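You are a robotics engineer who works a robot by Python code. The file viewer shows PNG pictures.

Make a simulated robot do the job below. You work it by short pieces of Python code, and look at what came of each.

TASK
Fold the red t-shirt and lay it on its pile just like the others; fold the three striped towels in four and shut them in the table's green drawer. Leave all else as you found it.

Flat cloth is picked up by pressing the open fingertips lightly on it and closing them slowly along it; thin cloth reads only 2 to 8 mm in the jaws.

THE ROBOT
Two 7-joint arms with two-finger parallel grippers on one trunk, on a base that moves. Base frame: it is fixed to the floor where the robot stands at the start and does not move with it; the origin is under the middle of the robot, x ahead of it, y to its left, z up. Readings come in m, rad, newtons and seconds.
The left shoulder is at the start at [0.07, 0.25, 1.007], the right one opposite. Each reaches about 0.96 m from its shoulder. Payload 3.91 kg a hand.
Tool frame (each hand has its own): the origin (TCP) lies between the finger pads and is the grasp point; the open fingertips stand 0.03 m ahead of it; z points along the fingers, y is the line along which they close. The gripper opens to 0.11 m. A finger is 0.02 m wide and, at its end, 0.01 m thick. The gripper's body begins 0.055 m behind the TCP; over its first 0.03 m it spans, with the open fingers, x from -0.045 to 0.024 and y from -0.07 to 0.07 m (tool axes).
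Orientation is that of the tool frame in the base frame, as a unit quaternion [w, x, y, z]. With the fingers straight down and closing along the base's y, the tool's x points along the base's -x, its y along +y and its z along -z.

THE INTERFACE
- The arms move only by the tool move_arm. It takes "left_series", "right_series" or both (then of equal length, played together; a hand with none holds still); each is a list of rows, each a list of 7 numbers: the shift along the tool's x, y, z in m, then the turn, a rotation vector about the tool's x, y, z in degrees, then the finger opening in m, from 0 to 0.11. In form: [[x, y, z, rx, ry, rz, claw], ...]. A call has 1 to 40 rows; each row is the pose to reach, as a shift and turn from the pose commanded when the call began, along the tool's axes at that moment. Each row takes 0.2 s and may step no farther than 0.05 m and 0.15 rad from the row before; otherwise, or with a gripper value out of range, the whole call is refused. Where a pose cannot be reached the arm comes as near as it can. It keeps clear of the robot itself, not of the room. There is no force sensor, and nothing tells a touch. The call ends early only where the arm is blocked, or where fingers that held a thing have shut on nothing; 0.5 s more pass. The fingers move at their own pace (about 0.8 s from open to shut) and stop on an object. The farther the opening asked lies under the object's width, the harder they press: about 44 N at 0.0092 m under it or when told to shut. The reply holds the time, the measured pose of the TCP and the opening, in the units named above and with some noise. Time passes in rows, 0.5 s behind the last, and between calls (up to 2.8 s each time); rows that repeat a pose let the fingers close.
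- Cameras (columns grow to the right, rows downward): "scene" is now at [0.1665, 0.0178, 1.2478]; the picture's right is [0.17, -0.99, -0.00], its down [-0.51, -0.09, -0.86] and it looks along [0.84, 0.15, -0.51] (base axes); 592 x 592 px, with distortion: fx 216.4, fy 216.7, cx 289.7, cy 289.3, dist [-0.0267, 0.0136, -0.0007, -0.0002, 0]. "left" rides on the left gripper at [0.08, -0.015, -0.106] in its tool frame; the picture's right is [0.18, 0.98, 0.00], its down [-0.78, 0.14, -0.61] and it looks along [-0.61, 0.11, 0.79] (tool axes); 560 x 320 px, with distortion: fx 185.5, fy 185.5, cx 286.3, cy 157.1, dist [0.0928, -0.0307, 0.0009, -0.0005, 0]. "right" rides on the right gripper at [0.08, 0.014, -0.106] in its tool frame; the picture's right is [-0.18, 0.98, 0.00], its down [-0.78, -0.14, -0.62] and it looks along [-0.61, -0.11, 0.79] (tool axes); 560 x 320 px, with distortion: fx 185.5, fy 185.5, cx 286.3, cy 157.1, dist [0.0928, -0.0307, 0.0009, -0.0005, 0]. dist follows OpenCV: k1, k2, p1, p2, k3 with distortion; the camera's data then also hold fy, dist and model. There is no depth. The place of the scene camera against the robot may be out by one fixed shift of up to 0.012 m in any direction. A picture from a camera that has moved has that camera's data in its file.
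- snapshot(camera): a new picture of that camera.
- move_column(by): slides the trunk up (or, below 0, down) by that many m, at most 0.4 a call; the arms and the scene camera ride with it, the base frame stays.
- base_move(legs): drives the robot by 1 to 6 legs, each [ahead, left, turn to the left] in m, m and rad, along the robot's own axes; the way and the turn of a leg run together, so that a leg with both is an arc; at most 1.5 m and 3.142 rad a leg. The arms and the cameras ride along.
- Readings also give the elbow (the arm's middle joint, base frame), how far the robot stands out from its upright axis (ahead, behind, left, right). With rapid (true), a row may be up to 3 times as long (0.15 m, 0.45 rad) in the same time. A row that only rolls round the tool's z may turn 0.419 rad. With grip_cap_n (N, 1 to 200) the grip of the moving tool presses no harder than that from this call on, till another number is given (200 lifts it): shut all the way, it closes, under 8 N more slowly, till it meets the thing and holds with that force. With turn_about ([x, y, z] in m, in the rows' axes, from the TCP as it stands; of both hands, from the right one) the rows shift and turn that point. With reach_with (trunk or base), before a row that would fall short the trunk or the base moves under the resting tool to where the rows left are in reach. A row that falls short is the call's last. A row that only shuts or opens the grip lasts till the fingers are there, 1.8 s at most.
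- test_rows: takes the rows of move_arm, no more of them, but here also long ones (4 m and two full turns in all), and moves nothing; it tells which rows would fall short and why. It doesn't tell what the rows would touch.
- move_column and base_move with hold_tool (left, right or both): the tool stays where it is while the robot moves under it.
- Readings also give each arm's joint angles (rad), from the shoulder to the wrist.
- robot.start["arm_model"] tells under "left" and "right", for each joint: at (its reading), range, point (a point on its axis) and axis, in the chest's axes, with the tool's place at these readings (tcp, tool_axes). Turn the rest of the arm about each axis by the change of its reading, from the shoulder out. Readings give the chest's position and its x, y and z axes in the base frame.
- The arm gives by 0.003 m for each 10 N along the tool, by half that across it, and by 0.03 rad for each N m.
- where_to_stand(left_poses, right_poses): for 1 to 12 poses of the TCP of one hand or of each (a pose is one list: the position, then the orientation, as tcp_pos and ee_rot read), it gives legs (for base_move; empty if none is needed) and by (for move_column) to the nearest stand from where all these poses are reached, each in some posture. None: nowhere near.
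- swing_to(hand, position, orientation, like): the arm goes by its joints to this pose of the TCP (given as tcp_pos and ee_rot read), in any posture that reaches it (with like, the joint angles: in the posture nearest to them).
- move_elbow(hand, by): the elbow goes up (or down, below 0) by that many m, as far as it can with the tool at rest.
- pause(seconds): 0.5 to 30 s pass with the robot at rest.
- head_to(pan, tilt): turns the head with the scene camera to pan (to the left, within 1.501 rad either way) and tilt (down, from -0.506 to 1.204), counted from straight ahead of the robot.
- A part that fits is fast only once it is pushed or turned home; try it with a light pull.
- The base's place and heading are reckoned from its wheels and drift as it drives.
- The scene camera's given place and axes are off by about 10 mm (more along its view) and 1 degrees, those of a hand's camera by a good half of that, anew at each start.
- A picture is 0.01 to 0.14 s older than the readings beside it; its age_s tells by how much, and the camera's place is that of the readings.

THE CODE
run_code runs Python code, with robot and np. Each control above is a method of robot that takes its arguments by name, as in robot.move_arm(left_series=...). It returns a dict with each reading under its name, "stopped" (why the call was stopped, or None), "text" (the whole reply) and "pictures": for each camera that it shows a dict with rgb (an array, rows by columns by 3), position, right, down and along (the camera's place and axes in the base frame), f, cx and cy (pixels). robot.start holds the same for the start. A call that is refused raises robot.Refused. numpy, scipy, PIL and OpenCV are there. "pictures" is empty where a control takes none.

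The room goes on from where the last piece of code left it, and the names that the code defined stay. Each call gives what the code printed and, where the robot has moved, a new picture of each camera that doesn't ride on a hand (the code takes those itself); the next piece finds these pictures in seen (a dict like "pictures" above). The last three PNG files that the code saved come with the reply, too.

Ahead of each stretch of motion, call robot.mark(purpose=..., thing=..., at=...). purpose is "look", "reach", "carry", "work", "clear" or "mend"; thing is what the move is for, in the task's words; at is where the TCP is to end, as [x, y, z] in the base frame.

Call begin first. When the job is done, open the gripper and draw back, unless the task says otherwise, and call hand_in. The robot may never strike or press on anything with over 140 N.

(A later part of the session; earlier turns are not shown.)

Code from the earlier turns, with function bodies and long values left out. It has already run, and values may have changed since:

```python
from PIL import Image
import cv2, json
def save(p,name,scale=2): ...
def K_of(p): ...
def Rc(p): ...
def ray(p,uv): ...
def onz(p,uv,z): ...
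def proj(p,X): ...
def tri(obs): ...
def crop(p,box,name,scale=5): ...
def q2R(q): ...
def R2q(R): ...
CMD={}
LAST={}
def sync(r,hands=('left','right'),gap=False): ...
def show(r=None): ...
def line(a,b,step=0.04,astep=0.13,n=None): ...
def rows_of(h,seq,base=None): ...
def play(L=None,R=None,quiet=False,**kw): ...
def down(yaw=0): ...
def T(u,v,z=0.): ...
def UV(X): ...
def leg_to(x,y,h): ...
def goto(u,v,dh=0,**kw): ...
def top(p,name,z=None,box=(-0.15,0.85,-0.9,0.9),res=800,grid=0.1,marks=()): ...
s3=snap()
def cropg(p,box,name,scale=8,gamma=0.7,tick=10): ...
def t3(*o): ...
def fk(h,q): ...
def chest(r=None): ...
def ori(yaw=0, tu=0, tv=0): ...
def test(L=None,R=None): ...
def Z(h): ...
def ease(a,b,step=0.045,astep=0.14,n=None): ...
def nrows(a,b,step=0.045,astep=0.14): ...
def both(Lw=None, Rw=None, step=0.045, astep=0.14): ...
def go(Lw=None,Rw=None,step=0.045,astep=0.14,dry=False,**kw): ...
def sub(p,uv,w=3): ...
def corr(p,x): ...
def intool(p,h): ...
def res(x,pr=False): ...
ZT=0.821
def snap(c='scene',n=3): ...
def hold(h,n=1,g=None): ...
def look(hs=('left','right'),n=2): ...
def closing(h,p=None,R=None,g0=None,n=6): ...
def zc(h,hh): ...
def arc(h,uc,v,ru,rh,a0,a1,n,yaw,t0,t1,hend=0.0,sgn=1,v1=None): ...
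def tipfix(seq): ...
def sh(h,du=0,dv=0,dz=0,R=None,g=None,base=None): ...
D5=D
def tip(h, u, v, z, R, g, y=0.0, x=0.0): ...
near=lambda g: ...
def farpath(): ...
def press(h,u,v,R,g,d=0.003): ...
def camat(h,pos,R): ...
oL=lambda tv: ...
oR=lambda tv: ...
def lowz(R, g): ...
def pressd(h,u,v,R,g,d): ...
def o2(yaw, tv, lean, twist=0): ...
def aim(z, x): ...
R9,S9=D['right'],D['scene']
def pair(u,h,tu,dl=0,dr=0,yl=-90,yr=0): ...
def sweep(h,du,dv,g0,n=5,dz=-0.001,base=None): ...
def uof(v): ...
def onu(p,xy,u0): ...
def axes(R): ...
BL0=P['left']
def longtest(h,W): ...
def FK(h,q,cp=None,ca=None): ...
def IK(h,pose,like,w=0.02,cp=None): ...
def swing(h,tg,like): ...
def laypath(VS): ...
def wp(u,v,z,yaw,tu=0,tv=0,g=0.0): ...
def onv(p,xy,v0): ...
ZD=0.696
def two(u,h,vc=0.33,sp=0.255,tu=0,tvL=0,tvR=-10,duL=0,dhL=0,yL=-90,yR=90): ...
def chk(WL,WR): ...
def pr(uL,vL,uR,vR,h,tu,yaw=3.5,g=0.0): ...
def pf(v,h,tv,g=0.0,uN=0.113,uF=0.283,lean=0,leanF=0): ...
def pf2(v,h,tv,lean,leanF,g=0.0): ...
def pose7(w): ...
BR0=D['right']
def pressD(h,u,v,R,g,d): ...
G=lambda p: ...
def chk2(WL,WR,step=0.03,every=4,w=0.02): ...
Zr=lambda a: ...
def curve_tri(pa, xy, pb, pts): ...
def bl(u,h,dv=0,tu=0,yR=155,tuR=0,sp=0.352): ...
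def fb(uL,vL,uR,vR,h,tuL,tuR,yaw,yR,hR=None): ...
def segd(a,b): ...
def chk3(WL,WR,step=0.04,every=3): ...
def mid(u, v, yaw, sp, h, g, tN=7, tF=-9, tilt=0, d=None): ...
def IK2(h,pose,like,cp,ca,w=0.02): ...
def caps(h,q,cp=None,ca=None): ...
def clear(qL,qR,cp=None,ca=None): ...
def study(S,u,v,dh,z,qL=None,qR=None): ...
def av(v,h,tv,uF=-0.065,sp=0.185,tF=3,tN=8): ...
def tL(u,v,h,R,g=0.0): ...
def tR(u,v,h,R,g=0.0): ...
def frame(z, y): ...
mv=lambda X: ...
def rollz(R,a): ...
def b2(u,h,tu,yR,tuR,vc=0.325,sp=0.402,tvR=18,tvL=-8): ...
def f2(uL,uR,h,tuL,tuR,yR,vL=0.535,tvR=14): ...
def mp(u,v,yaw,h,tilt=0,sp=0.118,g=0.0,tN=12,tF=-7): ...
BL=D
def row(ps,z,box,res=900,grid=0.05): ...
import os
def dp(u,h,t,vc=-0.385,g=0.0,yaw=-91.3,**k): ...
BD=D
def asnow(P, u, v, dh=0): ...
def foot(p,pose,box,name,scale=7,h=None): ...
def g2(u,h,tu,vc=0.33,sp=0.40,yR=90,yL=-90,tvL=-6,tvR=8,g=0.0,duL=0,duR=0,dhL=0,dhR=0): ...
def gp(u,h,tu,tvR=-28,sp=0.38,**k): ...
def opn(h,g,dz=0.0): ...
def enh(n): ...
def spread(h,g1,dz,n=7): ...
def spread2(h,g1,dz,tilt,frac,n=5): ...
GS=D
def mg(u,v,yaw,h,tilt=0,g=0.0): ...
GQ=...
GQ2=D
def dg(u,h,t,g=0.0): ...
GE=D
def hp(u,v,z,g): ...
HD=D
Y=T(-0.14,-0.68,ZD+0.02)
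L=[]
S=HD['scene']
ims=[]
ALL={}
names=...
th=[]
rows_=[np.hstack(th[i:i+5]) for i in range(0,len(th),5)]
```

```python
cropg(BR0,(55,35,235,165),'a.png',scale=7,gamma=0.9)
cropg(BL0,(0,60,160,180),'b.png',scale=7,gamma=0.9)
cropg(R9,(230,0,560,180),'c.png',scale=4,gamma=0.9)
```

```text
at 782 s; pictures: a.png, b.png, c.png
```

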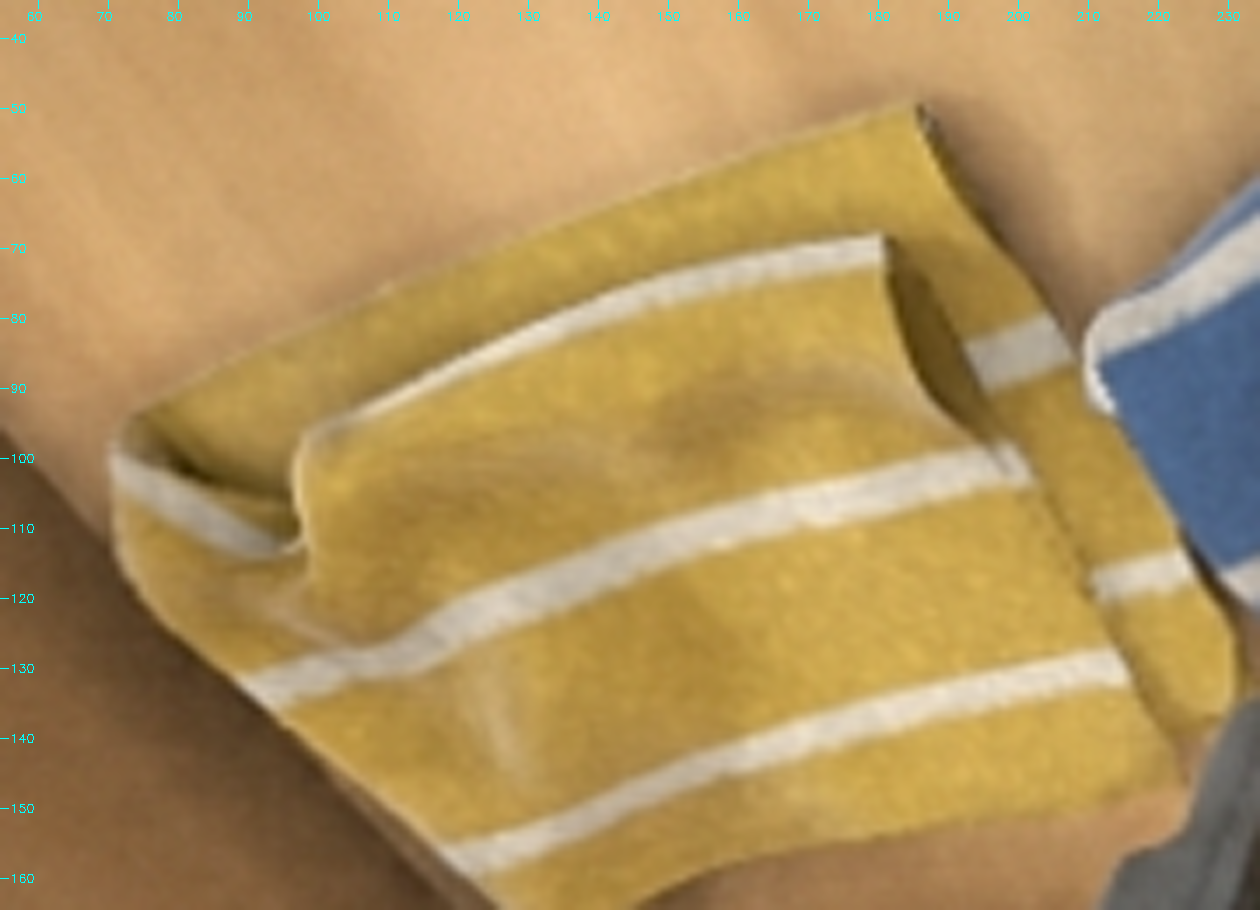

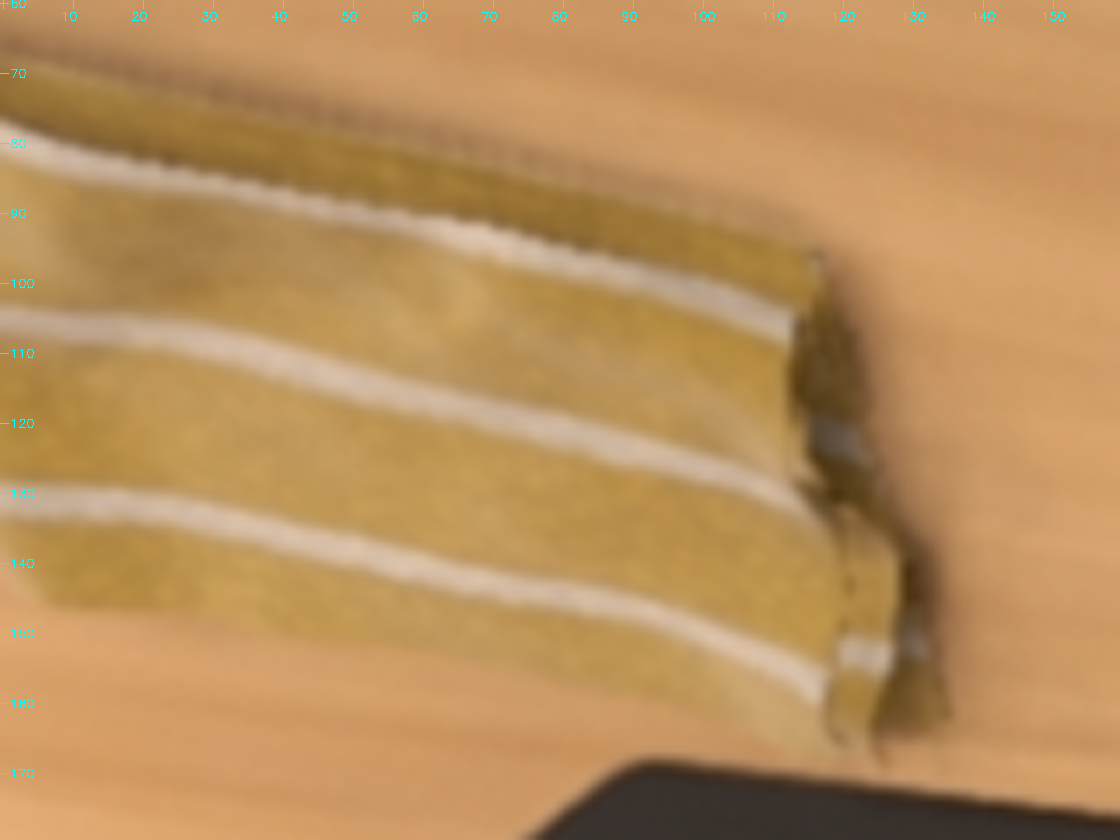

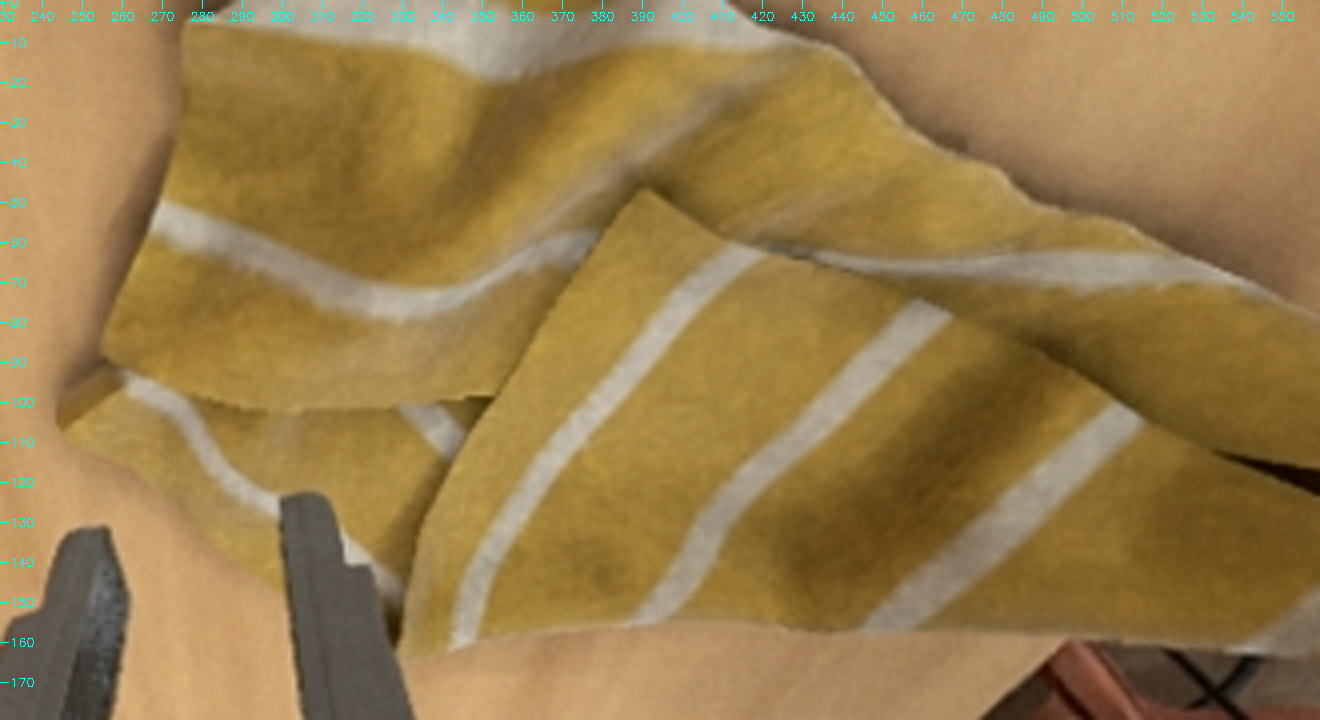

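```python
p=HD['right']
for z in (0.728,0.731):
    print(z,[UV(onz(p,xy,z)).round(3).tolist() for xy in ((278,65),(284,105),(290.5,148),(258,50),(277.5,143))])
print(UV(onz(GE['left'],(214,143),0.728)),UV(onz(GE['left'],(217,165),0.728)))
print(curve_tri(p,(284,105),GE['left'],[(214,143),(217,165)]))
print(curve_tri(p,(278,65),GE['left'],[(214,143),(217,165)]))
```

```text
0.728 [[[-0.372, -0.496, 0.728]], [[-0.368, -0.457, 0.728]], [[-0.362, -0.397, 0.728]], [[-0.338, -0.509, 0.728]], [[-0.327, -0.391, 0.728]]]
0.731 [[[-0.377, -0.497, 0.731]], [[-0.373, -0.459, 0.731]], [[-0.367, -0.401, 0.731]], [[-0.344, -0.509, 0.731]], [[-0.334, -0.395, 0.731]]]
[[-0.3559 -0.3938  0.728 ]] [[-0.3602 -0.471   0.728 ]]
(array([-0.3605, -0.4536,  0.7237]), array([216.2, 159. ]))
(array([-0.3631, -0.4945,  0.7229]), array([217.5, 168.8]))
at 782 s; pictures: none, as the robot has not moved
```

```python
HG=hp(-0.354,-0.452,0.718,0.033)
r=go(None,[HG,(HG[0],HG[1],0.0)],step=0.018)
D=look(('right',),2)
```

```text
left [0.4655 0.1828 1.0012] cmd [0.4658 0.1819 1.0009] gap 0.0502 roterr 0.2 elbow [0.2789, 0.502, 1.2629] q [0.904, 1.072, -1.485, 2.288, 0.927, -1.384, 0.077]
right [ 0.409  -0.299   0.7371] cmd [ 0.4095 -0.3004  0.7382] gap 0.0097 roterr 1.1 elbow [0.3519, -0.5779, 1.0881] q [0.365, 0.686, -1.981, 1.674, -0.815, -1.393, 0.695]
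t 783.8 base [0.1146, -0.116, 0.122] chest [0.1202, -0.1134, 1.3904] stopped None
at 784 s; pictures: scene, hands.png
```

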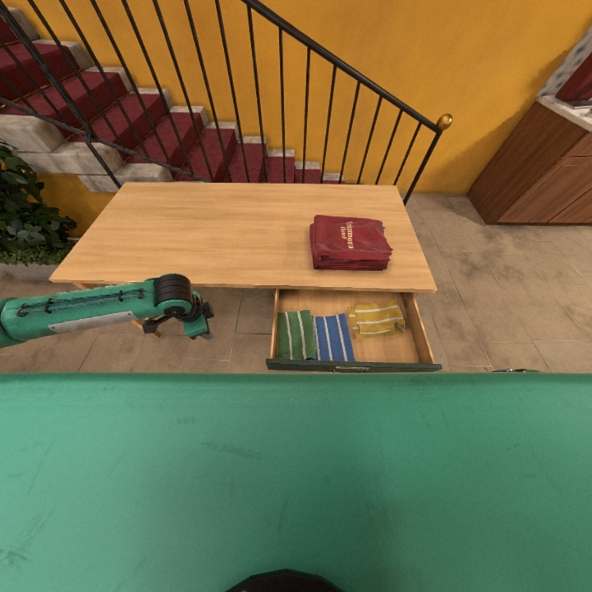

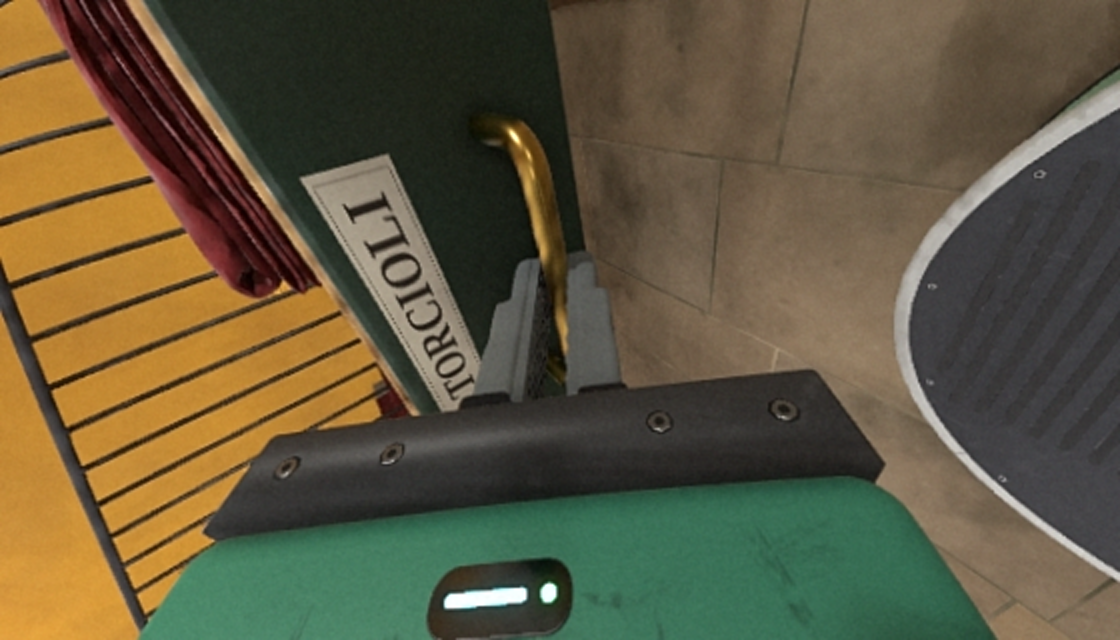

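```python
def hq(d,g=0.0): return hp(-0.354+d,-0.452-0.022*d,0.716,g)
robot.mark(purpose='work',thing='green drawer',at=[float(x) for x in hq(0.331)[0]])
ds=np.cumsum([0.006,0.012,0.018]+[0.023]*11+[0.016,0.011,0.007,0.004])
print(ds[-1])
r=play(None,[hq(d) for d in ds])
D=look(('right',),2)
```

```text
0.327
left [0.4654 0.1824 1.0013] cmd [0.4658 0.1819 1.0009] gap 0.0502 roterr 0.2 elbow [0.2789, 0.502, 1.2629] q [0.904, 1.072, -1.487, 2.29, 0.925, -1.384, 0.079]
right [ 0.734  -0.2692  0.7372] cmd [ 0.7348 -0.2664  0.7362] gap 0.0097 roterr 0.9 elbow [0.4729, -0.508, 1.1239] q [0.737, 0.527, -1.836, 1.215, -0.473, -0.836, 0.606]
t 787.5 base [0.1146, -0.116, 0.122] chest [0.1208, -0.1141, 1.3907] stopped None
at 788 s; pictures: scene, hands.png
```

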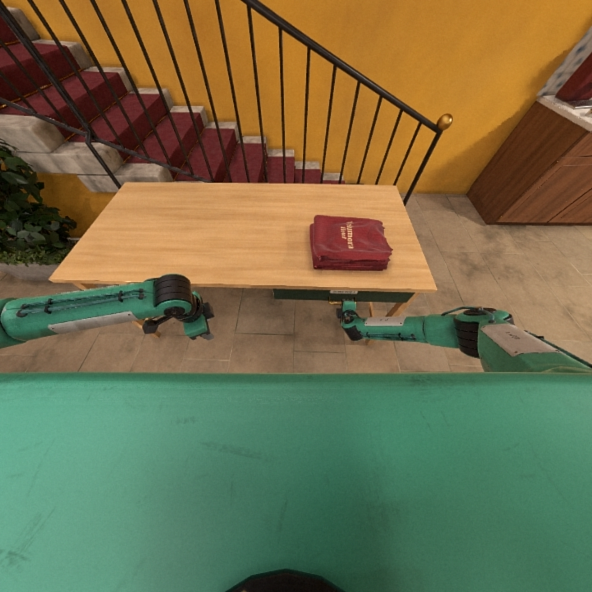

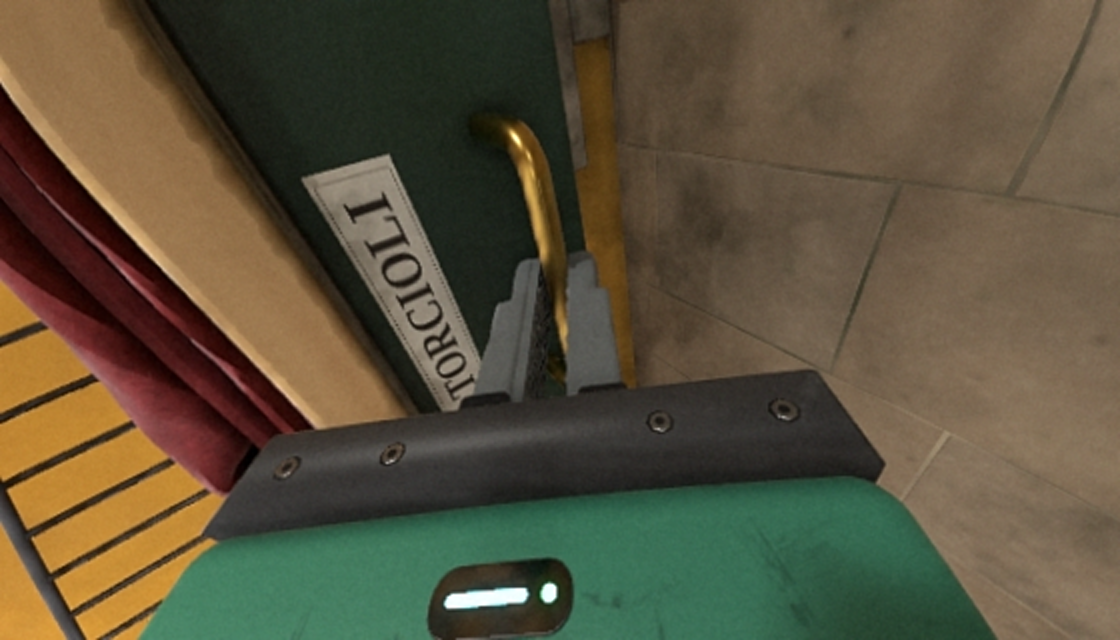

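```python
p0=np.array(LAST['right_tcp_pos'])
r=play(None,[sh('right',d,-0.003,0.0005) for d in (0.003,0.006,0.009)])
print((UV(np.array(r['right_tcp_pos']))-UV(p0)).round(4))
```

```text
left [0.4644 0.1825 1.0017] cmd [0.4658 0.1819 1.0009] gap 0.0502 roterr 0.3 elbow [0.279, 0.5008, 1.2629] q [0.904, 1.07, -1.487, 2.285, 0.927, -1.384, 0.077]
right [ 0.7341 -0.2692  0.7373] cmd [ 0.7441 -0.2683  0.7367] gap 0.0097 roterr 1.0 elbow [0.473, -0.508, 1.125] q [0.738, 0.525, -1.833, 1.21, -0.461, -0.822, 0.597]
t 788.3 base [0.1143, -0.116, 0.121] chest [0.1177, -0.1135, 1.3909] stopped None
[ 0.0001 -0.      0.0001]
at 788 s; pictures: scene
```

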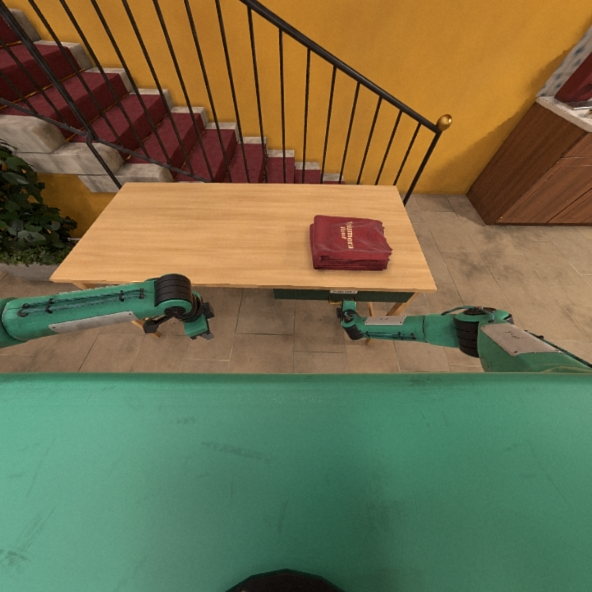

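```python
pm=(np.array(LAST['right_tcp_pos'])+T(0.001,0,0)-T(0,0,0),CMD['right'][1],0.0)
z=pm[1].apply([0,0,1])
WR=[pm,(pm[0],pm[1],0.032),(pm[0]-0.05*z,pm[1],0.034),sh('right',-0.2,0,0.16,g=0.08,base=pm)]
robot.mark(purpose='clear',thing='green drawer',at=[float(x) for x in WR[-1][0]])
r=go(None,WR,step=[0.01,0.01,0.02,0.04])
D=look(('left','right','scene'),4); FD=D
cropg(D['scene'],(255,200,445,325),'a.png',scale=7,gamma=0.8)
top(D['scene'],'b.png',z=ZT+0.06,box=(-0.05,0.47,-0.8,-0.2),res=1700,grid=0.05)
```

```text
left [0.4664 0.1827 1.0006] cmd [0.4658 0.1819 1.0009] gap 0.0502 roterr 0.2 elbow [0.2788, 0.5022, 1.2628] q [0.904, 1.072, -1.485, 2.286, 0.927, -1.384, 0.079]
right [ 0.5367 -0.2928  0.8977] cmd [ 0.5367 -0.2942  0.8973] gap 0.0797 roterr 0.3 elbow [0.4192, -0.6321, 1.1851] q [0.709, 0.897, -1.927, 2.103, -0.529, -1.354, 0.403]
t 791.3 base [0.1146, -0.116, 0.122] chest [0.1208, -0.1132, 1.3902] stopped None
at 791 s; pictures: scene, hands.png, a.png, b.png
```

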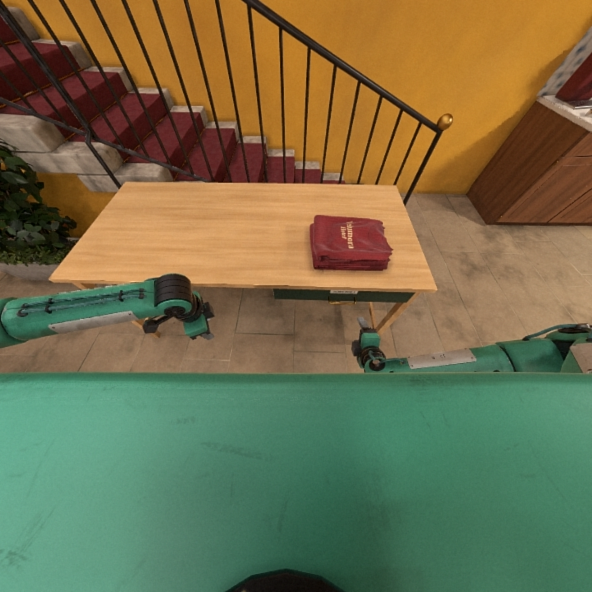

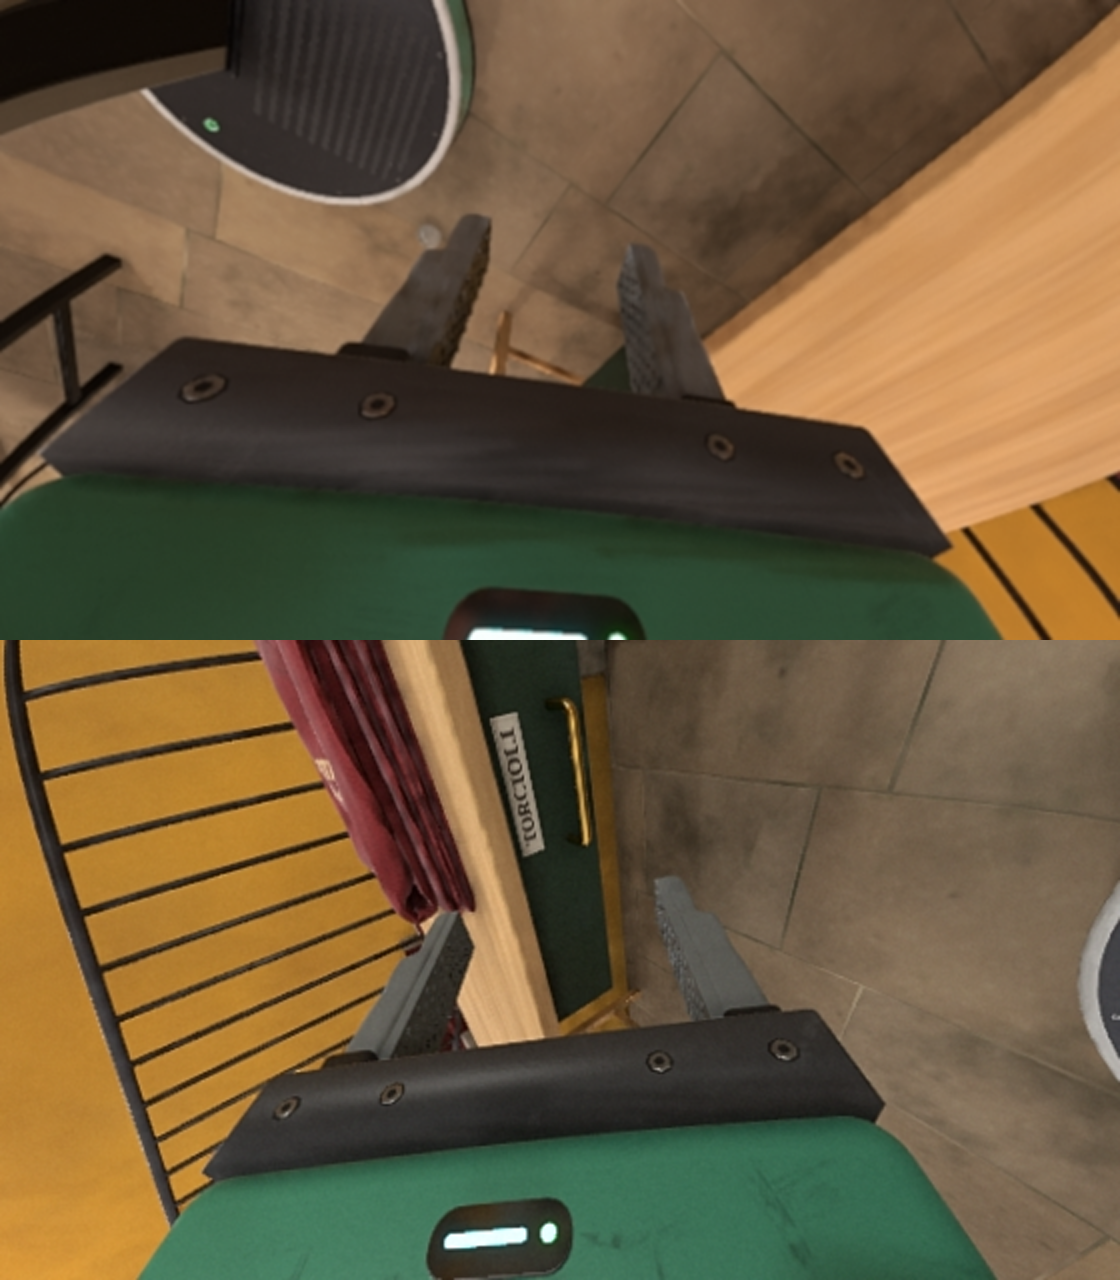

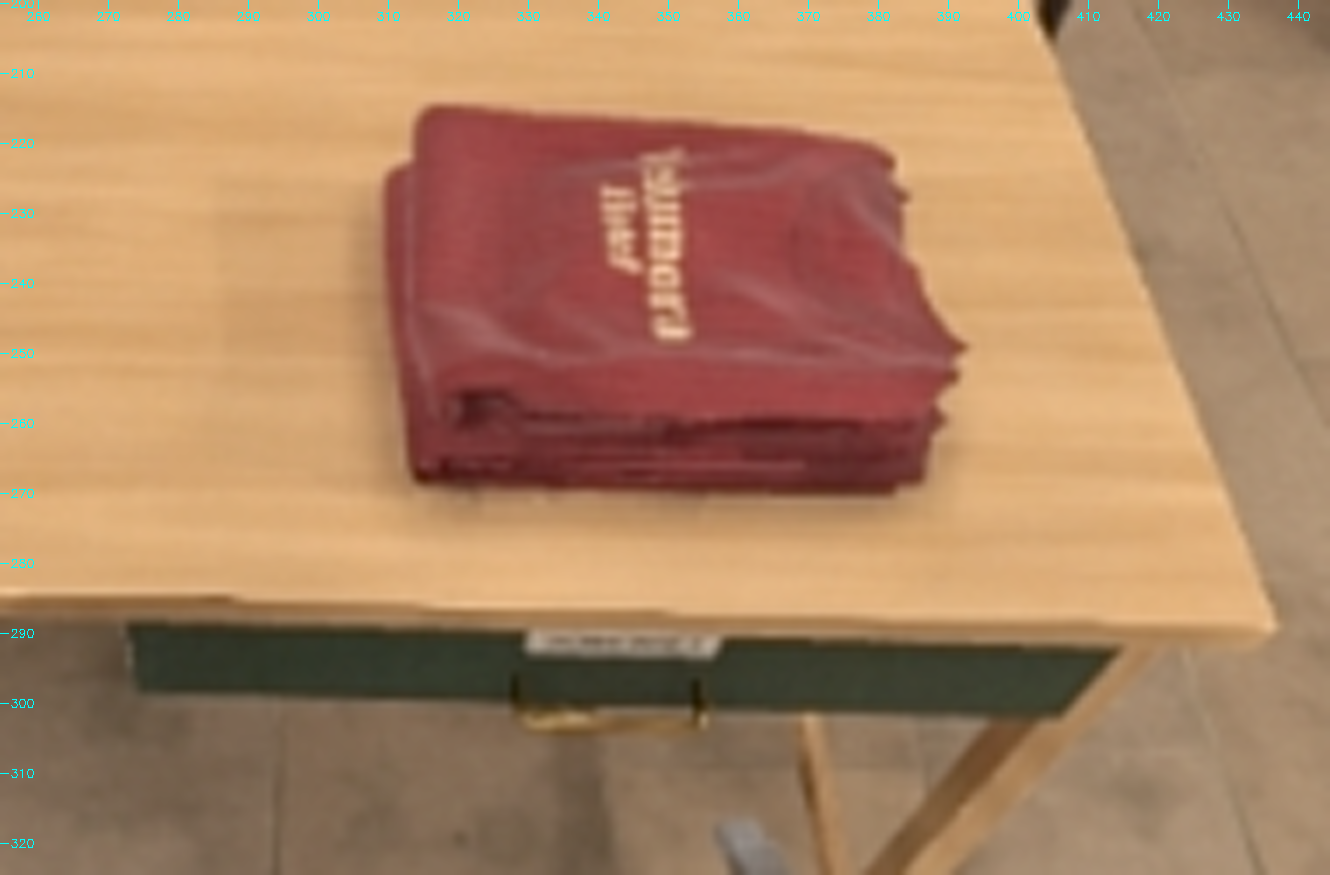

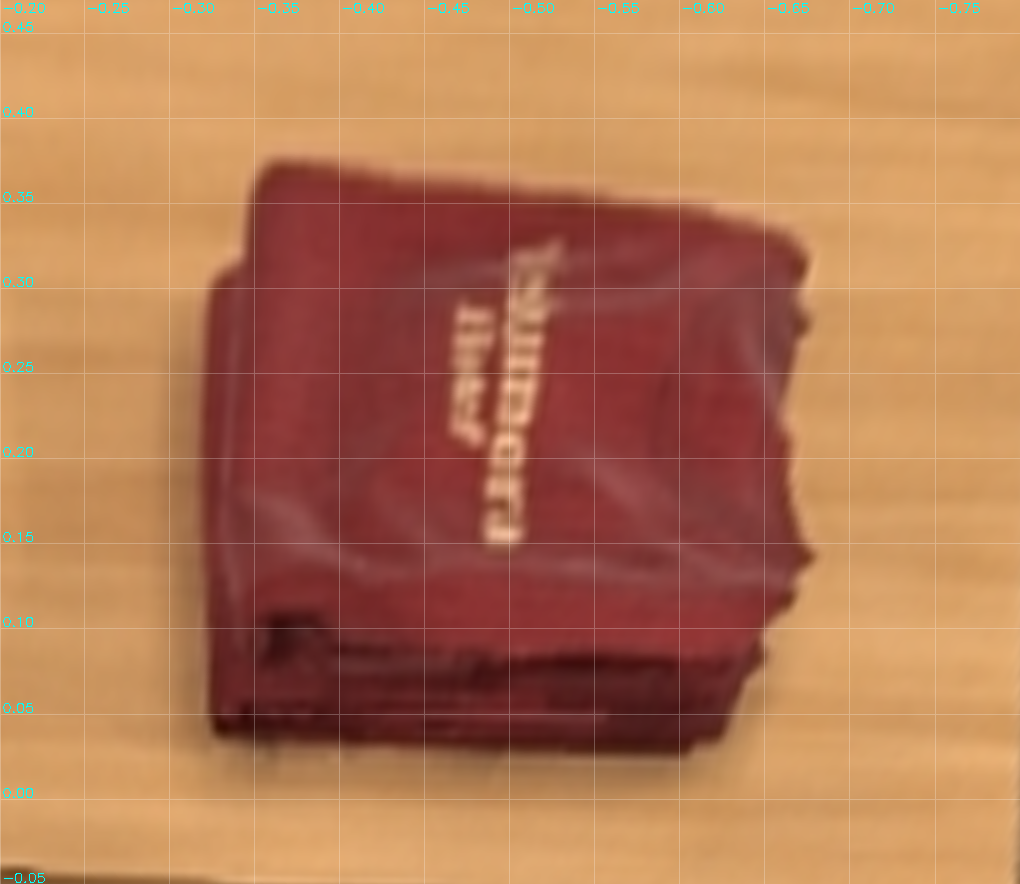

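```python
ps=[s3 if 'rgb' in s3 else s3['scene'],D5['scene'],FD['scene']]
a=row(ps,ZT,(-0.07,0.05,-0.56,-0.34),res=2000,grid=0.02); b=row(ps,0.728,(-0.07,0.05,-0.56,-0.34),res=2000,grid=0.02)
c=row(ps,ZT+0.045,(0.0,0.44,-0.72,-0.28),res=1000,grid=0.05)
Image.fromarray(np.vstack([a,b,cv2.resize(c,(a.shape[1],c.shape[0]))])).save('a.png'); os.remove('t.png')
p=FD['right']; print(UV(onz(p,(289,70),0.727)), UV(onz(p,(231,70),ZT)))
```

```text
[[-0.0311 -0.4581  0.727 ]] [[ 0.0105 -0.4812  0.821 ]]
at 791 s; pictures: a.png
```

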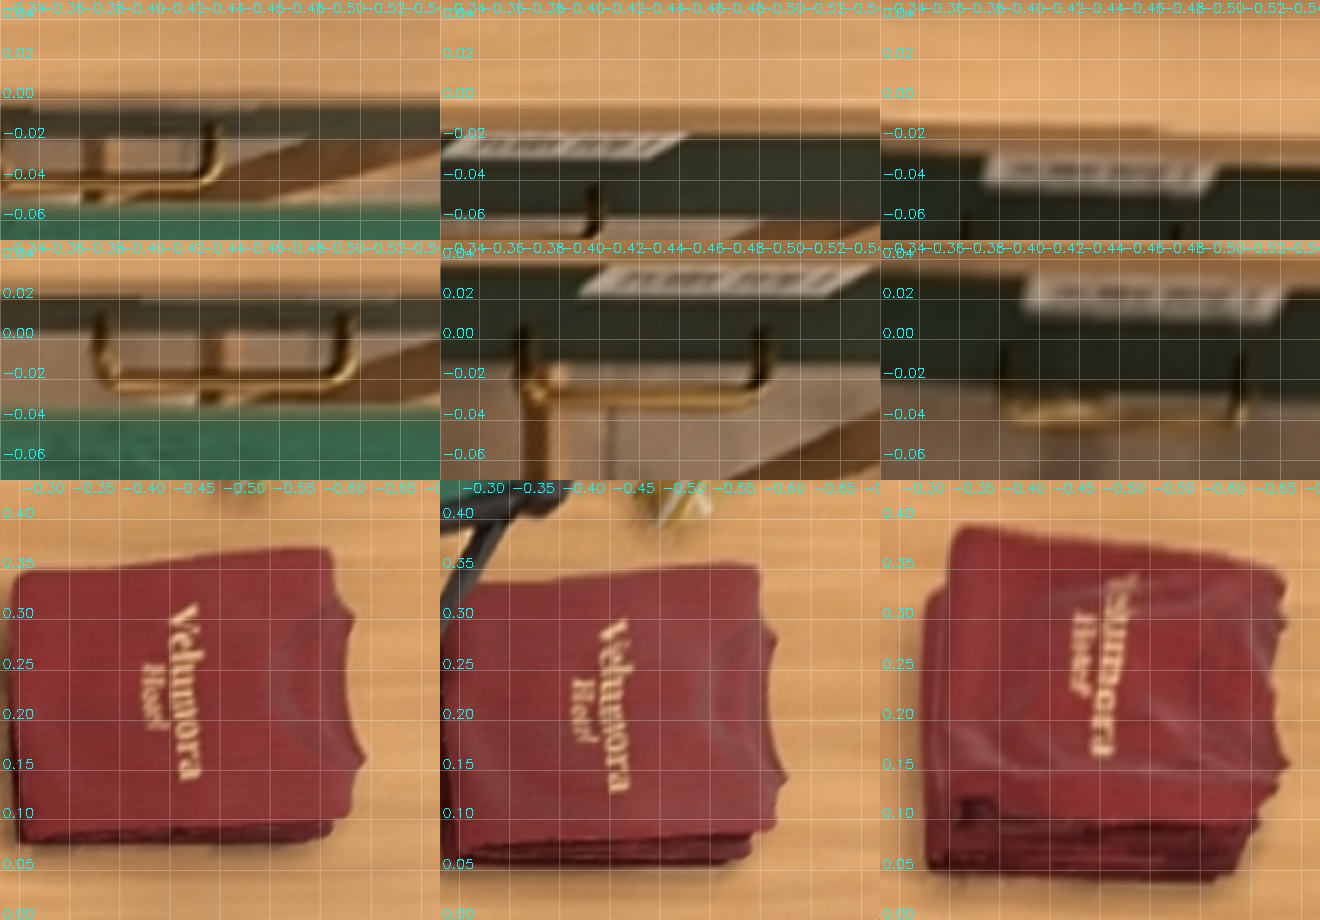

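Request:
hand_in()

```text
Handed in.
```

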